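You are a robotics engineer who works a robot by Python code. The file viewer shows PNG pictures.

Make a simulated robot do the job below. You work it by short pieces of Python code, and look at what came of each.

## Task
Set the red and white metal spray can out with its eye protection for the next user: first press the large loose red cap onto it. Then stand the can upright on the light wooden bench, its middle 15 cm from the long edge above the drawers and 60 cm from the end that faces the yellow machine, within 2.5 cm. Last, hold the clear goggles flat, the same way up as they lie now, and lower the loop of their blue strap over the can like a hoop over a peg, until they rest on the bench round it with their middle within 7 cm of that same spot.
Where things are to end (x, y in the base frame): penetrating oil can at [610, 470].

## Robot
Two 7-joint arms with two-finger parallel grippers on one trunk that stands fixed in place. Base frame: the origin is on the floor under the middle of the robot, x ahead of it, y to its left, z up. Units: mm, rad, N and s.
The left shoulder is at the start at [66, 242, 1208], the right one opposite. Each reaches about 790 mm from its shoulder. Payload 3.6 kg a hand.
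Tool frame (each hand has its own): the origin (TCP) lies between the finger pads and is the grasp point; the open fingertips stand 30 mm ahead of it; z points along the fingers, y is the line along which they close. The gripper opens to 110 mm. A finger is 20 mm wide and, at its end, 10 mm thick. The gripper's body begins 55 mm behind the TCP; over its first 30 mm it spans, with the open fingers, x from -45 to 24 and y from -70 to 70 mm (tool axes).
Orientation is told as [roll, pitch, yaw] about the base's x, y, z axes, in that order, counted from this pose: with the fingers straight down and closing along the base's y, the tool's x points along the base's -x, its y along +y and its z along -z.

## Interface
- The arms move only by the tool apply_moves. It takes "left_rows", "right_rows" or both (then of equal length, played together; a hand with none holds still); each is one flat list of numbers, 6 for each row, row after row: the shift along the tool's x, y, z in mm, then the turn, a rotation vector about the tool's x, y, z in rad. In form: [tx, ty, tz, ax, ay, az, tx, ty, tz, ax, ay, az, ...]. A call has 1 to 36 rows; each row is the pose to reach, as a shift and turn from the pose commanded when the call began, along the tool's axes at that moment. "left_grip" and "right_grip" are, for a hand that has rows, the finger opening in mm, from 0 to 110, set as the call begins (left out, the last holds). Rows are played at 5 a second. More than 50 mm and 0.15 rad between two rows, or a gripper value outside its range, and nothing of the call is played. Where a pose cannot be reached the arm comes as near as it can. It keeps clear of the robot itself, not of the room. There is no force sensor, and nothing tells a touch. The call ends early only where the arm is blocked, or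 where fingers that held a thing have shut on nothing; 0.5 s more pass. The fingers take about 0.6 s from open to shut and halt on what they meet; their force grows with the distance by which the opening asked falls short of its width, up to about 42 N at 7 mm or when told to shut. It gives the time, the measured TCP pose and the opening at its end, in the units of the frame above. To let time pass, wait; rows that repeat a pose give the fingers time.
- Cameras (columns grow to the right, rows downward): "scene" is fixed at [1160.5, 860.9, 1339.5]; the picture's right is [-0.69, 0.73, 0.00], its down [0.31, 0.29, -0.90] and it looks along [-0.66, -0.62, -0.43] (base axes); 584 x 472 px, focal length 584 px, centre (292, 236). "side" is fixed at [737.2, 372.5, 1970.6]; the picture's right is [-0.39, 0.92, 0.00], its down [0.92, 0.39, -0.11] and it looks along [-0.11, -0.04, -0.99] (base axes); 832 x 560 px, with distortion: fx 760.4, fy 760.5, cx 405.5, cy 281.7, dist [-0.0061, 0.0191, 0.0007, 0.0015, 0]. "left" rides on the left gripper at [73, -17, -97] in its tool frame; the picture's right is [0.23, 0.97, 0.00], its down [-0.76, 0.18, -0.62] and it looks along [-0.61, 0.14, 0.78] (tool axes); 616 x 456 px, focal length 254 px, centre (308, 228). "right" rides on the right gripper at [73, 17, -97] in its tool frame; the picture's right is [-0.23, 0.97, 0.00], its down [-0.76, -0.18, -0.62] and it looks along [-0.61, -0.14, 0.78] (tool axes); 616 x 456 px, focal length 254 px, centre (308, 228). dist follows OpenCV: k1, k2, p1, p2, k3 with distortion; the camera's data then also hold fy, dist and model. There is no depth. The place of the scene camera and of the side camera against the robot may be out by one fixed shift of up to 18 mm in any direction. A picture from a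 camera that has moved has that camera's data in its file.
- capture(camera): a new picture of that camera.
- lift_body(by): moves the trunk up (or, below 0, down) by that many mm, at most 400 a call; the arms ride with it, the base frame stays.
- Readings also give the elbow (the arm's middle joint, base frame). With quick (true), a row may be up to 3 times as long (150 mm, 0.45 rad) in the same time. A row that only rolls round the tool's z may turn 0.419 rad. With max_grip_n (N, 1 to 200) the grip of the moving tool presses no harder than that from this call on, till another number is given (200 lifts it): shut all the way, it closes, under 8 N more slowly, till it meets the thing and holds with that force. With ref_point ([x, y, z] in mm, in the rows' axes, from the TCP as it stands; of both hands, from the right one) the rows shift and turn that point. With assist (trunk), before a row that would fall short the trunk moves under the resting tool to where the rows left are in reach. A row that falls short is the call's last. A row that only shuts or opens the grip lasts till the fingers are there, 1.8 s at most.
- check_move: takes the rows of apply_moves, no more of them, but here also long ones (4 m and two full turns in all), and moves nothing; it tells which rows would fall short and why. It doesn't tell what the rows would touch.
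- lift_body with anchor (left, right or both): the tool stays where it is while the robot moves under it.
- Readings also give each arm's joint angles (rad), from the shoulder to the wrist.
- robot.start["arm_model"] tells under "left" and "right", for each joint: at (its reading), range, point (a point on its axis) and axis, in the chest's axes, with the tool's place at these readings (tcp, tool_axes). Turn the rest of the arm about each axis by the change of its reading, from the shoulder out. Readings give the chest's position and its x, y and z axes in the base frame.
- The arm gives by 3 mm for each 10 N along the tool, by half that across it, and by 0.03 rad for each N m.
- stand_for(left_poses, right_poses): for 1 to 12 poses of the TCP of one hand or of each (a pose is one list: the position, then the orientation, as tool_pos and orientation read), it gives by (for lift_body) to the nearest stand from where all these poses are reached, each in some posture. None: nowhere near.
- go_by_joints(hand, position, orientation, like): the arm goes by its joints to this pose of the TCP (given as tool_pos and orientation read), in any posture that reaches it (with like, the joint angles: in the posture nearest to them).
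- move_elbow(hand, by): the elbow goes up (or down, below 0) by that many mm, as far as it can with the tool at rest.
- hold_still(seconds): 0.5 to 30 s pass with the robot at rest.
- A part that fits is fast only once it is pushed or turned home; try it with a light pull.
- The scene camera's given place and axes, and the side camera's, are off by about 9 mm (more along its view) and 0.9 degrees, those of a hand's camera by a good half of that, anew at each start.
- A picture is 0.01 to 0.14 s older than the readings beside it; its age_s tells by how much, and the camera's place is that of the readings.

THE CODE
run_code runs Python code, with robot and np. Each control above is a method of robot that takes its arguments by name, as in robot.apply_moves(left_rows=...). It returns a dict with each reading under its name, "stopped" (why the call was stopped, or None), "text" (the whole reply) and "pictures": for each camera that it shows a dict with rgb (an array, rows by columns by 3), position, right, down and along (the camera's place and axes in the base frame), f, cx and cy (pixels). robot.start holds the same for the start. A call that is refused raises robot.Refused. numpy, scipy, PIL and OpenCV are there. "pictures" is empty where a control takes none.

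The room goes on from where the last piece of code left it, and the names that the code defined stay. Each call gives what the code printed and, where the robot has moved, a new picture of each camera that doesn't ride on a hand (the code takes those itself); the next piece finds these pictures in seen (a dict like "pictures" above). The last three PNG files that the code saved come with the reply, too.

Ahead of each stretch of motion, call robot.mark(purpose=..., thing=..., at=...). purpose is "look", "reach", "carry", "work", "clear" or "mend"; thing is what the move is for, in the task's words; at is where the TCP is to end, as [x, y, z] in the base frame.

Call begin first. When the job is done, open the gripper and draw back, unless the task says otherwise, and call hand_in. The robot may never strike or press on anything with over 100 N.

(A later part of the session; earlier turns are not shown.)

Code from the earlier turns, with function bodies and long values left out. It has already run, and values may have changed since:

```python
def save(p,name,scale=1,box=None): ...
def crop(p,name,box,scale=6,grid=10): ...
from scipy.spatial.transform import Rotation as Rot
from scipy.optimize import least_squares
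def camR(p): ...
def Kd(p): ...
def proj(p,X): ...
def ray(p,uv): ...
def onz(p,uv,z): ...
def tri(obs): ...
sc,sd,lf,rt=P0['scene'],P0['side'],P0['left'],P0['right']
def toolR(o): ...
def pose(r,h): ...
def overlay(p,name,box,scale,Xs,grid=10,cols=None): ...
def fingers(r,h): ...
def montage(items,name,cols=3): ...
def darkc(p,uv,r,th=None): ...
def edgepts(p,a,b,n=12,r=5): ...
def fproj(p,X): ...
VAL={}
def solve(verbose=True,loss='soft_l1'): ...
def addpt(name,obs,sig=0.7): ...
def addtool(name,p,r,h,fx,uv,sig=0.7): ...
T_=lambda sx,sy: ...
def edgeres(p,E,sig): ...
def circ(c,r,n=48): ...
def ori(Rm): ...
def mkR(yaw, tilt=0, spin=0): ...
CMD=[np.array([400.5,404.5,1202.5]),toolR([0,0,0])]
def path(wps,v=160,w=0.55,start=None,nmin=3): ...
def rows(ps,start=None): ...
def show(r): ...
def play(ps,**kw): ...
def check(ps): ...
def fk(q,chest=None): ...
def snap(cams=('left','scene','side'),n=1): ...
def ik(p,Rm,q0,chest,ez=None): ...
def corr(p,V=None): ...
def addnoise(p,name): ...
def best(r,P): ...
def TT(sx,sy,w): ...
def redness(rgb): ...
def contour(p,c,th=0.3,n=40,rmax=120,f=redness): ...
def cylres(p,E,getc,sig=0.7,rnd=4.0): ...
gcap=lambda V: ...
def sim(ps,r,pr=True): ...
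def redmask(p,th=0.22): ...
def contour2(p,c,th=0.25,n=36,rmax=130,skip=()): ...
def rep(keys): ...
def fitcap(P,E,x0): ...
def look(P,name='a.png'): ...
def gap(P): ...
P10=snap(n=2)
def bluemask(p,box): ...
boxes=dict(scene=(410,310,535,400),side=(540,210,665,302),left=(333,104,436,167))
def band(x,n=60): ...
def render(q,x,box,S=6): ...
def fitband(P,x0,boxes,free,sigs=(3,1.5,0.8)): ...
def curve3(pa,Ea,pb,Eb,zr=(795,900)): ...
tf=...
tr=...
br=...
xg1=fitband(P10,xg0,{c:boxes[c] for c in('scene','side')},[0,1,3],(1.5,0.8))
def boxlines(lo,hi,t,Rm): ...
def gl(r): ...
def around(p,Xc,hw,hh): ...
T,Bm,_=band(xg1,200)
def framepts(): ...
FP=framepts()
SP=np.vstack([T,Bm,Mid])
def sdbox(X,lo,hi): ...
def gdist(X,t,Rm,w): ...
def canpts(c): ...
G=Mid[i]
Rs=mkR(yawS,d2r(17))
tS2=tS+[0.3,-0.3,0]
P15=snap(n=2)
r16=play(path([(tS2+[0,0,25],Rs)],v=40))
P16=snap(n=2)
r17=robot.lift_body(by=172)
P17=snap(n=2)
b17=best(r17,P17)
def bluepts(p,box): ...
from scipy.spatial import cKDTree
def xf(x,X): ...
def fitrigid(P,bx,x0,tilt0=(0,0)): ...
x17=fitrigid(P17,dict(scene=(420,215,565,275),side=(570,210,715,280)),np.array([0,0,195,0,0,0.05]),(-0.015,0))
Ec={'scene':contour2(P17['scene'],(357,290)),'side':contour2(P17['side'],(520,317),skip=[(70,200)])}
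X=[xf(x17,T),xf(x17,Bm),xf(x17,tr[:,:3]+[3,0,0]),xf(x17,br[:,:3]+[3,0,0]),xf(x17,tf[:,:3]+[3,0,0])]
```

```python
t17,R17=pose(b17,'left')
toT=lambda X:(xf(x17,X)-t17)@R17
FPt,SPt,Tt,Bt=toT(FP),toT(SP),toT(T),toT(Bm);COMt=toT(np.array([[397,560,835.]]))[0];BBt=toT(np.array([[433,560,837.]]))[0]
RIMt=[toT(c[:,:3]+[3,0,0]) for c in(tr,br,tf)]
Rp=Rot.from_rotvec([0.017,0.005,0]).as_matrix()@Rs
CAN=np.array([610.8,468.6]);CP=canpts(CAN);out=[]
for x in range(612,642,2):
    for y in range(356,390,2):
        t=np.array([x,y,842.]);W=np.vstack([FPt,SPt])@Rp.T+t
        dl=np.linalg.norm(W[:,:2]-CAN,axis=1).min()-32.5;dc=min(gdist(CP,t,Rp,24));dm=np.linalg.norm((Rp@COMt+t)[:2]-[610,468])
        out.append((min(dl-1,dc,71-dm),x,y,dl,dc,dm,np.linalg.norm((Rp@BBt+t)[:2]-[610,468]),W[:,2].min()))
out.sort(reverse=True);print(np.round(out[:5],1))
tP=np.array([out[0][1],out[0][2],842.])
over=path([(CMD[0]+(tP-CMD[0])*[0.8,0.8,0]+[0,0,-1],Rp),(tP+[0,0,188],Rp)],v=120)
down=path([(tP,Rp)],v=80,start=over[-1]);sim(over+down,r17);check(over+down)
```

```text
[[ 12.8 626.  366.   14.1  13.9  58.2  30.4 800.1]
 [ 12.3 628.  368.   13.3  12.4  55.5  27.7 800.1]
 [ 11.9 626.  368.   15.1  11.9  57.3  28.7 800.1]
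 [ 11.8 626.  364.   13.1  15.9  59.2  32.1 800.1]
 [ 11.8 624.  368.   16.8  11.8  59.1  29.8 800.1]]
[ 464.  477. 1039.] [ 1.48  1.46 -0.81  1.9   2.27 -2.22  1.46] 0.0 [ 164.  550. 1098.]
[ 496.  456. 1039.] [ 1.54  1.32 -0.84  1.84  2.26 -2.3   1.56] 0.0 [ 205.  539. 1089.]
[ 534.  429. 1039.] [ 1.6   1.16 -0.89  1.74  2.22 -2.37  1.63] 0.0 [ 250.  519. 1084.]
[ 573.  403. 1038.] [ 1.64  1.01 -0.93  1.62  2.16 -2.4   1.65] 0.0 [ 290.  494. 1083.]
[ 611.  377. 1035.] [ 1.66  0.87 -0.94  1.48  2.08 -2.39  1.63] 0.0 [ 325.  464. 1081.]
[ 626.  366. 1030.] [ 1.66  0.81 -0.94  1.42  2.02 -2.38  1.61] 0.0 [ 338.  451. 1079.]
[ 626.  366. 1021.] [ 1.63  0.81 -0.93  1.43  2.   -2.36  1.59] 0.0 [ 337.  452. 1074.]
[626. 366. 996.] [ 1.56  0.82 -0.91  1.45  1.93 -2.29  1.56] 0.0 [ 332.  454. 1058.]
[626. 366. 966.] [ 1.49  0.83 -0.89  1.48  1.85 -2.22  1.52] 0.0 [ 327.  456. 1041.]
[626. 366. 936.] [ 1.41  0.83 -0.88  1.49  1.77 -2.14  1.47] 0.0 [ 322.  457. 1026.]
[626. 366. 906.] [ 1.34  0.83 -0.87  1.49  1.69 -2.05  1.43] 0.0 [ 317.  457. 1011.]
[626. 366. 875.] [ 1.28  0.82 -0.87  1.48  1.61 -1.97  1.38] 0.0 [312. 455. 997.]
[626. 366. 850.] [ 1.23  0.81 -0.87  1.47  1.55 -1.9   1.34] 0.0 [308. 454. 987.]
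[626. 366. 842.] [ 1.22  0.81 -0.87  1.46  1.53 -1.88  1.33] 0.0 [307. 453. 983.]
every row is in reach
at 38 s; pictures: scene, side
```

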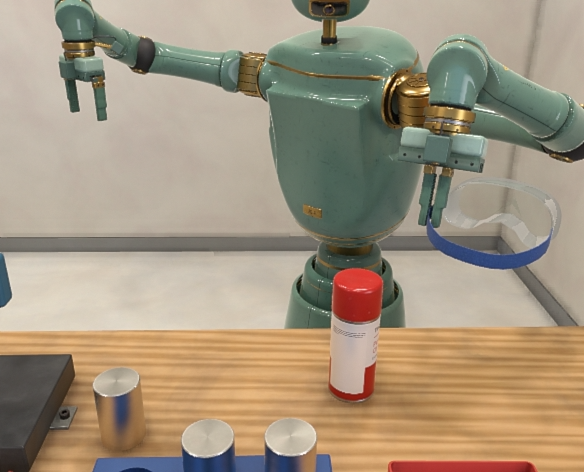

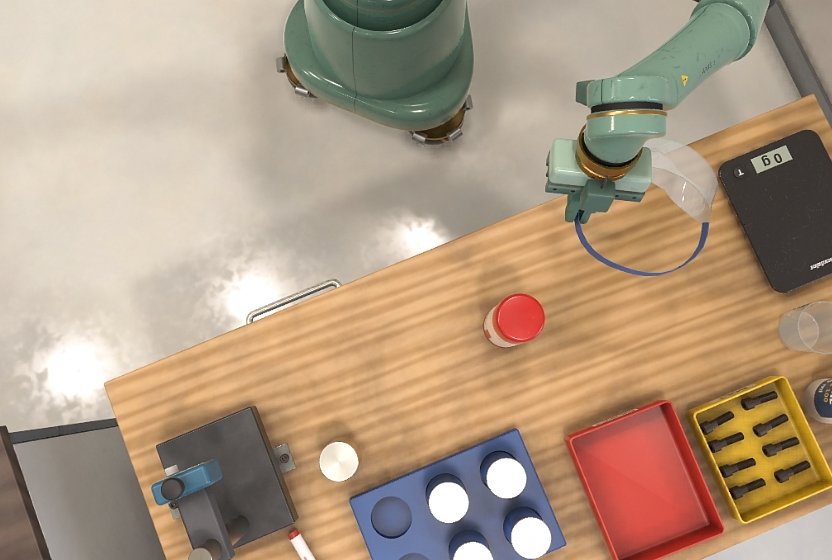

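```python
robot.mark(purpose='carry',thing='clear goggles',at=tP.tolist())
r18=play(over)
P18=snap(n=2);b18=best(r18,P18);print(b18['left_tool_pos'])
def gview(P,b):
    t,Rm=pose(b,'left');X=[Y@Rm.T+t for Y in[Tt,Bt]+RIMt];zl=(Bt@Rm.T+t)[:,2].min()
    W=np.vstack([FPt,SPt])@Rm.T+t;print('loop gap',np.linalg.norm(W[:,:2]-CAN,axis=1).min()-32.5,'low',W[:,2].min())
    X.append(circ((*CAN,zl+10),32))
    qa,qb=corr(P['scene']),corr(P['side']);c=[590,440,zl+35]
    montage([(qa,around(qa,c,105,95),4,X),(qb,around(qb,c,105,95),4,X),(P['left'],(196,0,616,320),2)],'a.png',2)
gview(P18,b18)
```

```text
stopped None | tcp [ 626.7  366.  1031. ] err [0.7 0.  1. ] rot err [-0.001 -0.008  0.002] grip 6.0
  q [1.628, 0.798, -0.894, 1.419, 2.007, -2.393, 1.611] elbow [336.2, 448.6, 1078.6] chest [85.4, 0.3, 1103.1] t 40.8
[ 626.165  366.468 1031.147]
loop gap 14.596958820339083 low 988.9374746988696
at 41 s; pictures: scene, side, a.png
```

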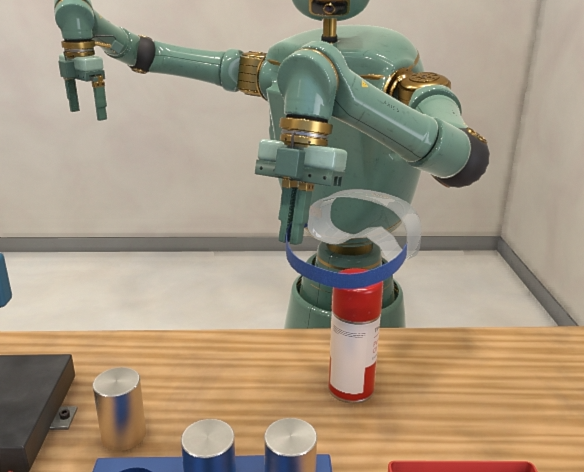

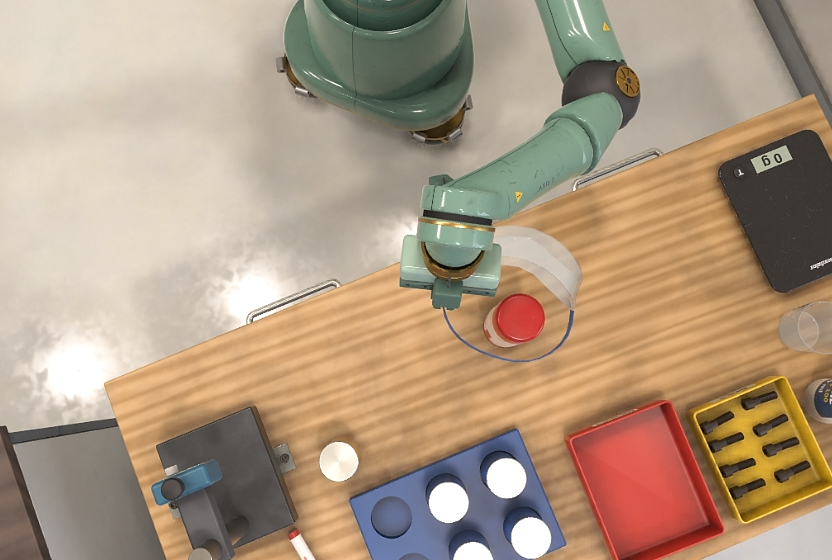

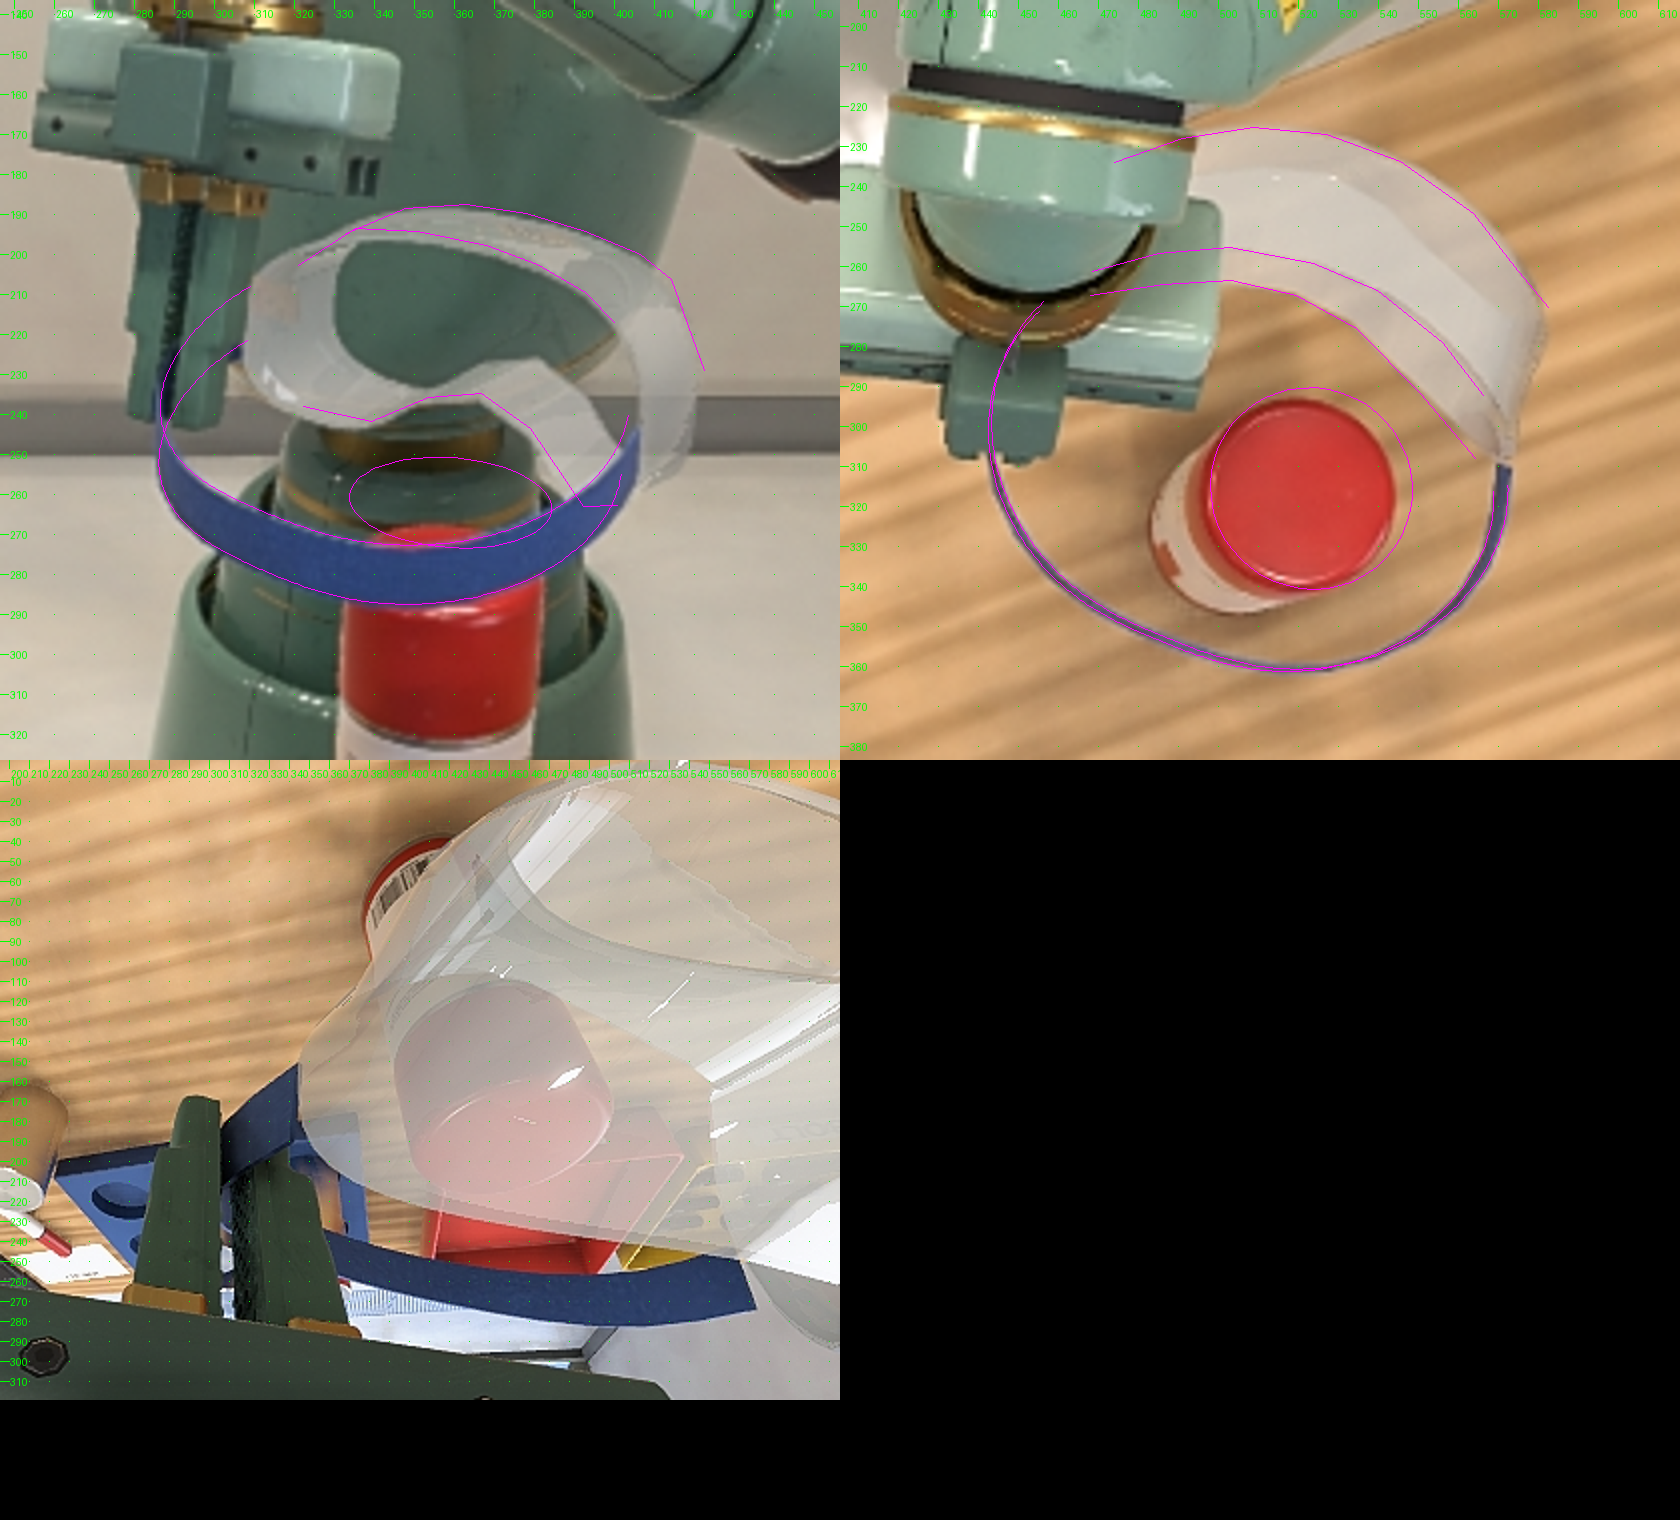

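```python
dn=path([(tP+[0,0,6],Rp)],v=80)[:-1]+[(tP+[0,0,z],Rp) for z in(4,1.7,0.3)]
r19=play(dn)
P19=snap(n=2);b19=best(r19,P19);print(b19['left_tool_pos'])
gview(P19,b19)
```

```text
stopped None | tcp [626.3 366.4 843.9] err [0.3 0.4 1.6] rot err [ 0.002 -0.001 -0.   ] grip 6.0
  q [1.175, 0.778, -0.799, 1.445, 1.501, -1.913, 1.316] elbow [305.0, 448.2, 975.2] chest [83.8, 0.7, 1103.4] t 44.5
[626.125 366.467 843.567]
loop gap 14.189646352356121 low 801.8337286165071
at 45 s; pictures: scene, side, a.png
```

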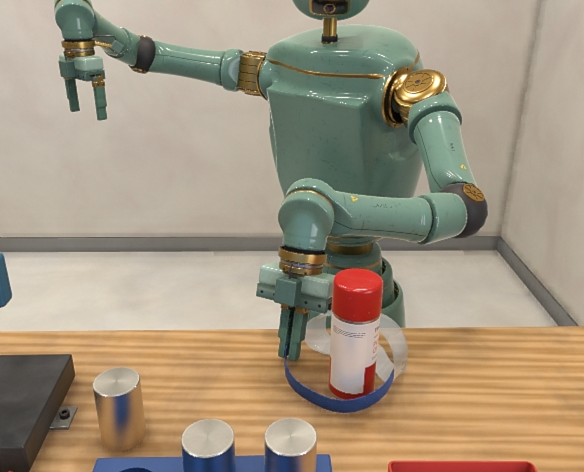

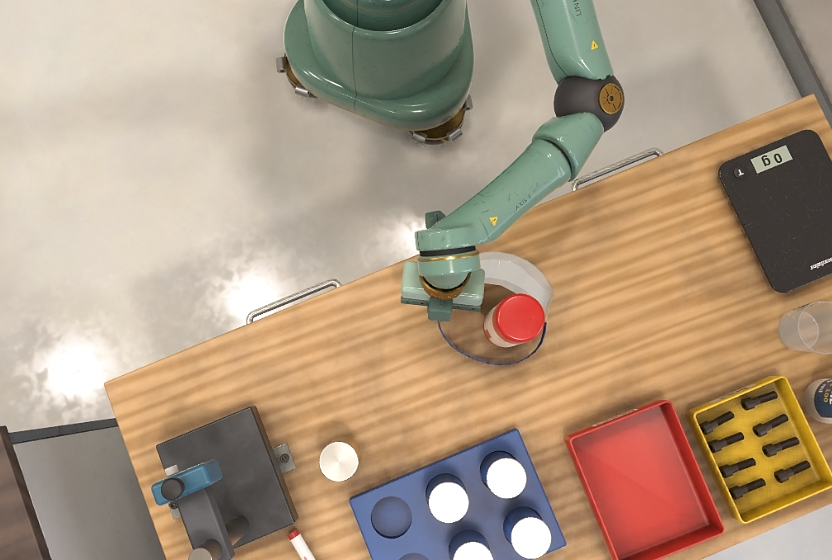

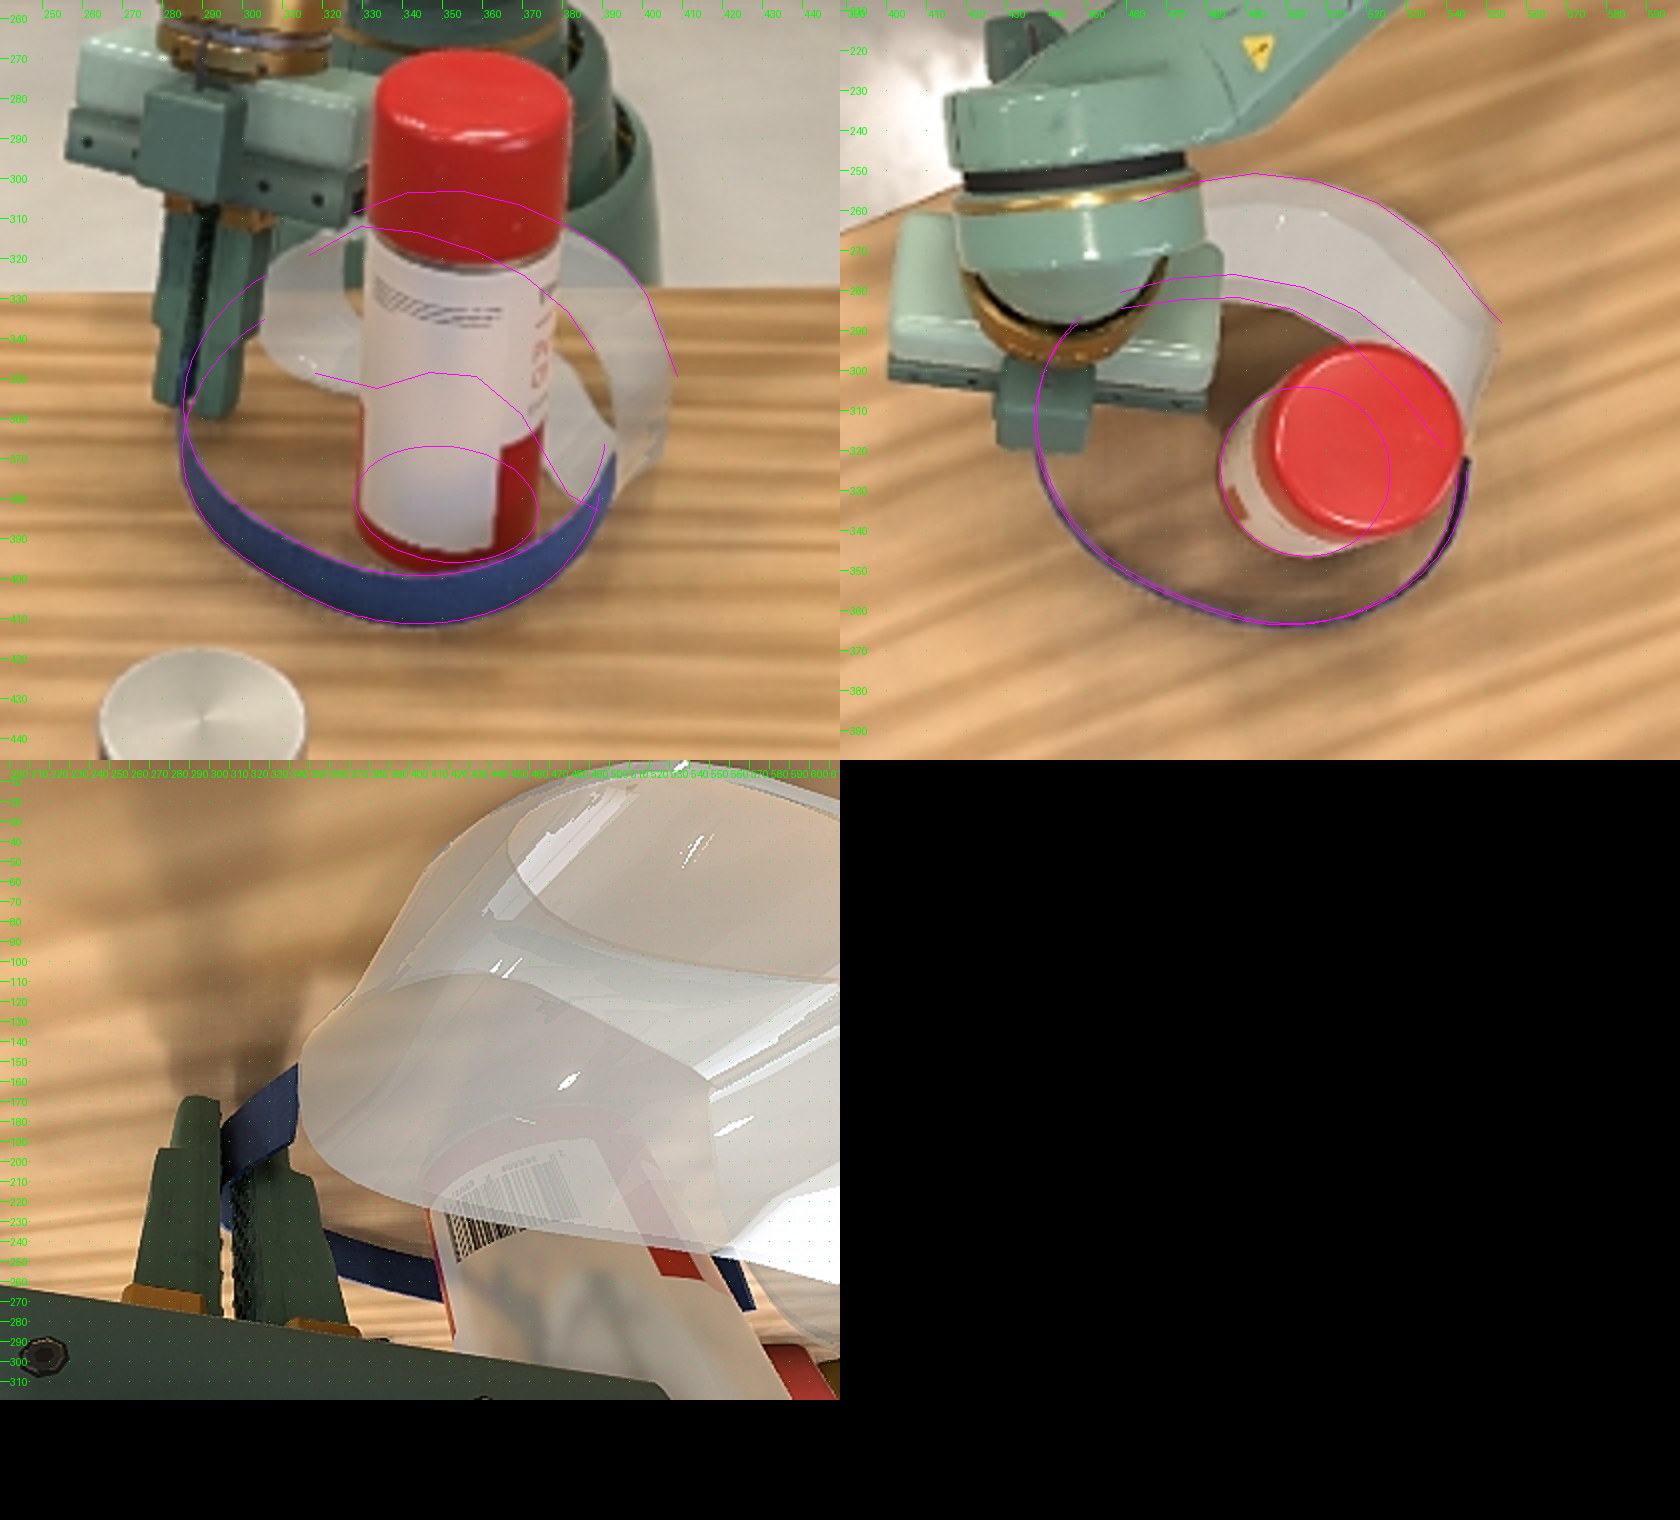

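```python
end=np.array([560,290,1060.])
robot.mark(purpose='clear',thing='clear goggles',at=end.tolist())
play([(CMD[0],CMD[1])],left_grip=24)
r20=play(path([(tP+[1,-1,40],Rp),(tP+[-8,-22,105],Rp)],v=100))
if r20['stopped'] is None:
    r21=play(path([(end,Rp)]),left_grip=90)
P21=snap(('scene','side'),n=3)
x21=fitrigid(P21,dict(scene=(278,335,400,416),side=(430,290,552,370)),np.array([164,-117,0,0,0,0.035]));print(x21)
print('goggles middle',xf(x21,np.array([[433,560,837.],[397,560,835]])))
capc=tri([(corr(P21['scene']),(357.5,278.5)),(corr(P21['side']),(520,317))]);print('cap top',capc)
A=VAL['cornerA'];a=VAL['edge'][0];n=np.array([np.cos(a),np.sin(a),0]);t=np.array([-n[1],n[0],0])
print('from edge',capc[0]@n-VAL['edge'][1],'from end',(capc[0]-A)@t)
d=np.abs(P21['side']['rgb'].astype(float)-sd['rgb']).max(2)
save(np.clip(d*3,0,255).astype(np.uint8),'d.png',1.3)
montage([(P21['scene'],(265,250,425,425),5),(P21['side'],(415,230,575,390),5)],'a.png',2)
```

```text
stopped None | tcp [627.9 367.2 841.5] err [ 1.9  1.2 -0.8] rot err [-0.007 -0.005 -0.002] grip 24.3
  q [1.171, 0.78, -0.796, 1.445, 1.499, -1.902, 1.311] elbow [307.3, 448.7, 974.2] chest [84.0, 0.8, 1103.3] t 45.1
stopped None | tcp [618.7 345.6 947.3] err [0.7 1.6 0.3] rot err [-0.005 -0.007  0.   ] grip 24.3
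  q [1.388, 0.792, -0.824, 1.541, 1.801, -2.236, 1.576] elbow [326.2, 448.5, 1024.2] chest [84.2, 0.8, 1103.1] t 47.1
stopped None | tcp [ 559.3  290.5 1061.7] err [-0.7  0.5  1.7] rot err [-0.004 -0.003  0.001] grip 89.4
  q [1.805, 0.857, -1.103, 1.759, 2.323, -2.473, 2.049] elbow [327.1, 460.8, 1110.3] chest [84.2, 0.7, 1103.1] t 48.7
[ 164.552 -116.488    0.378    0.001    0.002    0.033]
goggles middle [[595.029 442.404 837.515]
 [559.045 441.22  835.577]]
cap top (array([611.012, 467.979, 975.127]), [[-0.1, 0.0], [0.1, -0.0]])
from edge 152.97937735859864 from end 596.2204192421483
at 49 s; pictures: scene, side, d.png, a.png
```

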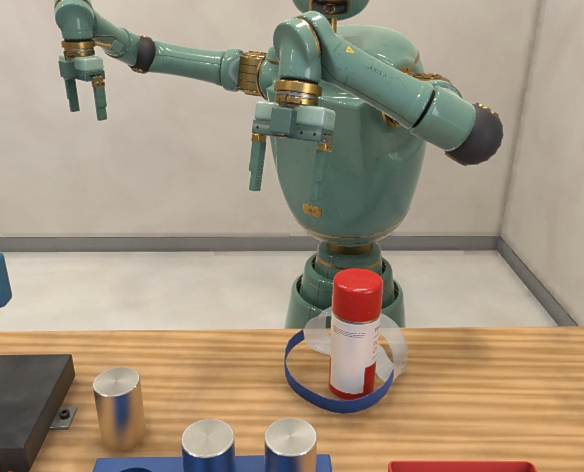

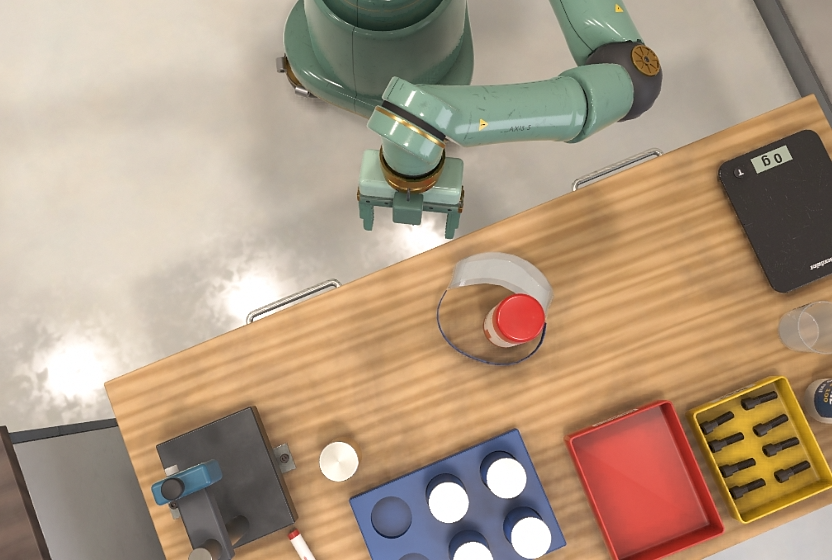

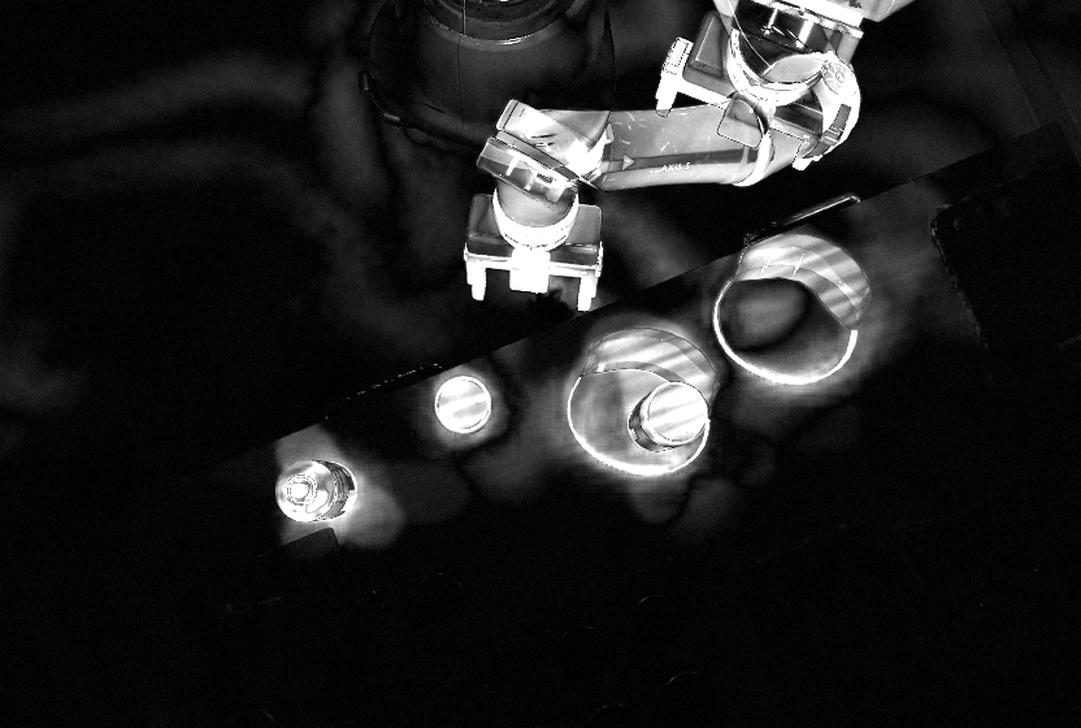

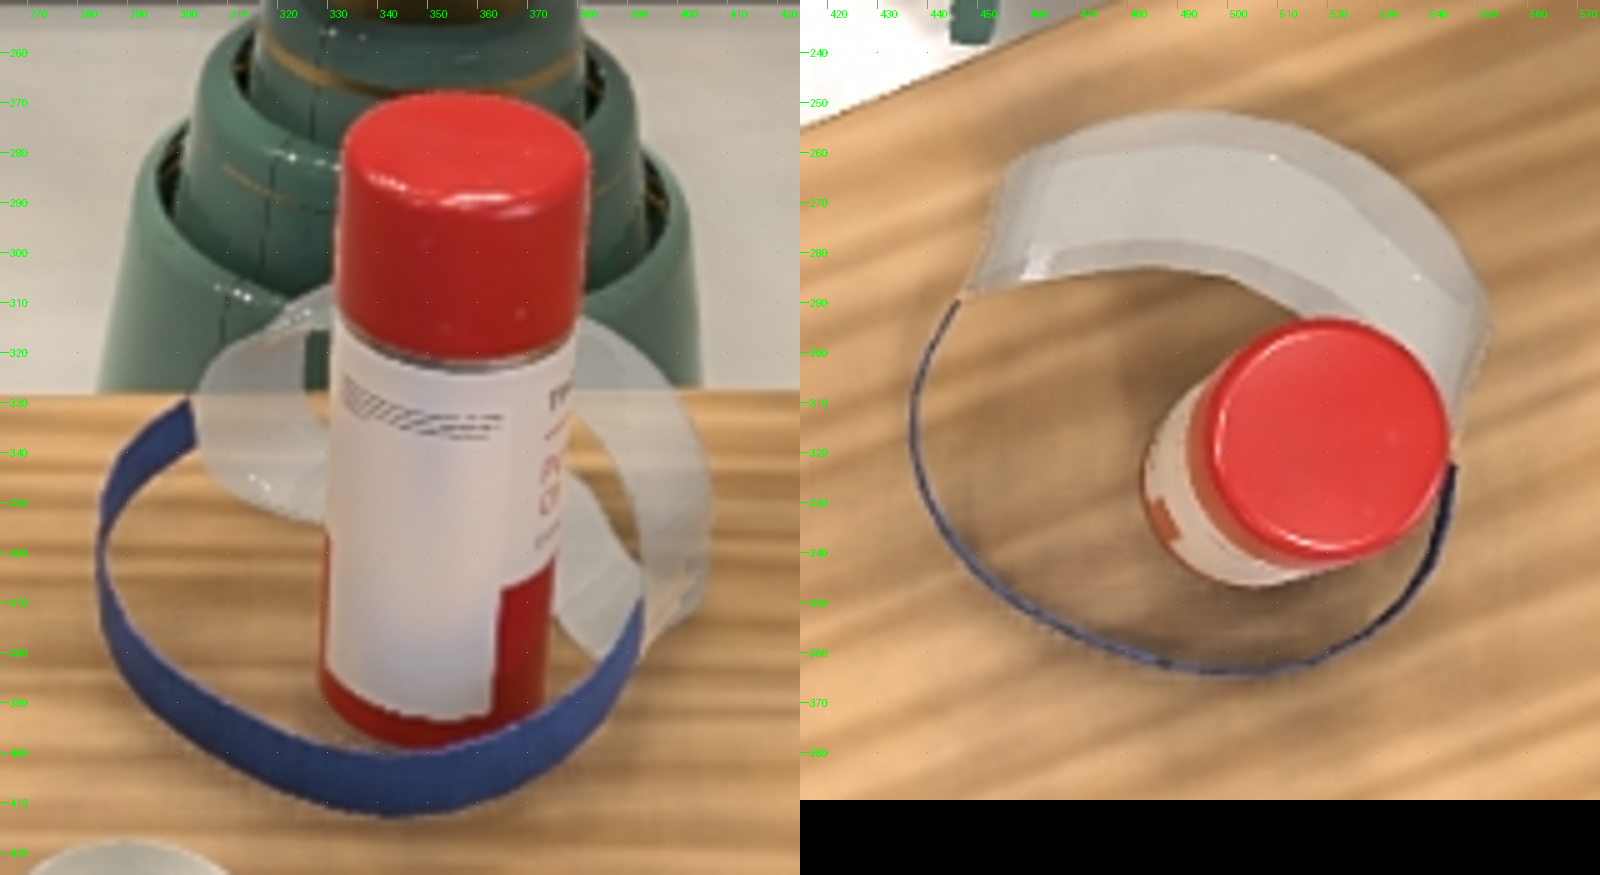

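Request:
hand_in()

```text
Handed in.
```

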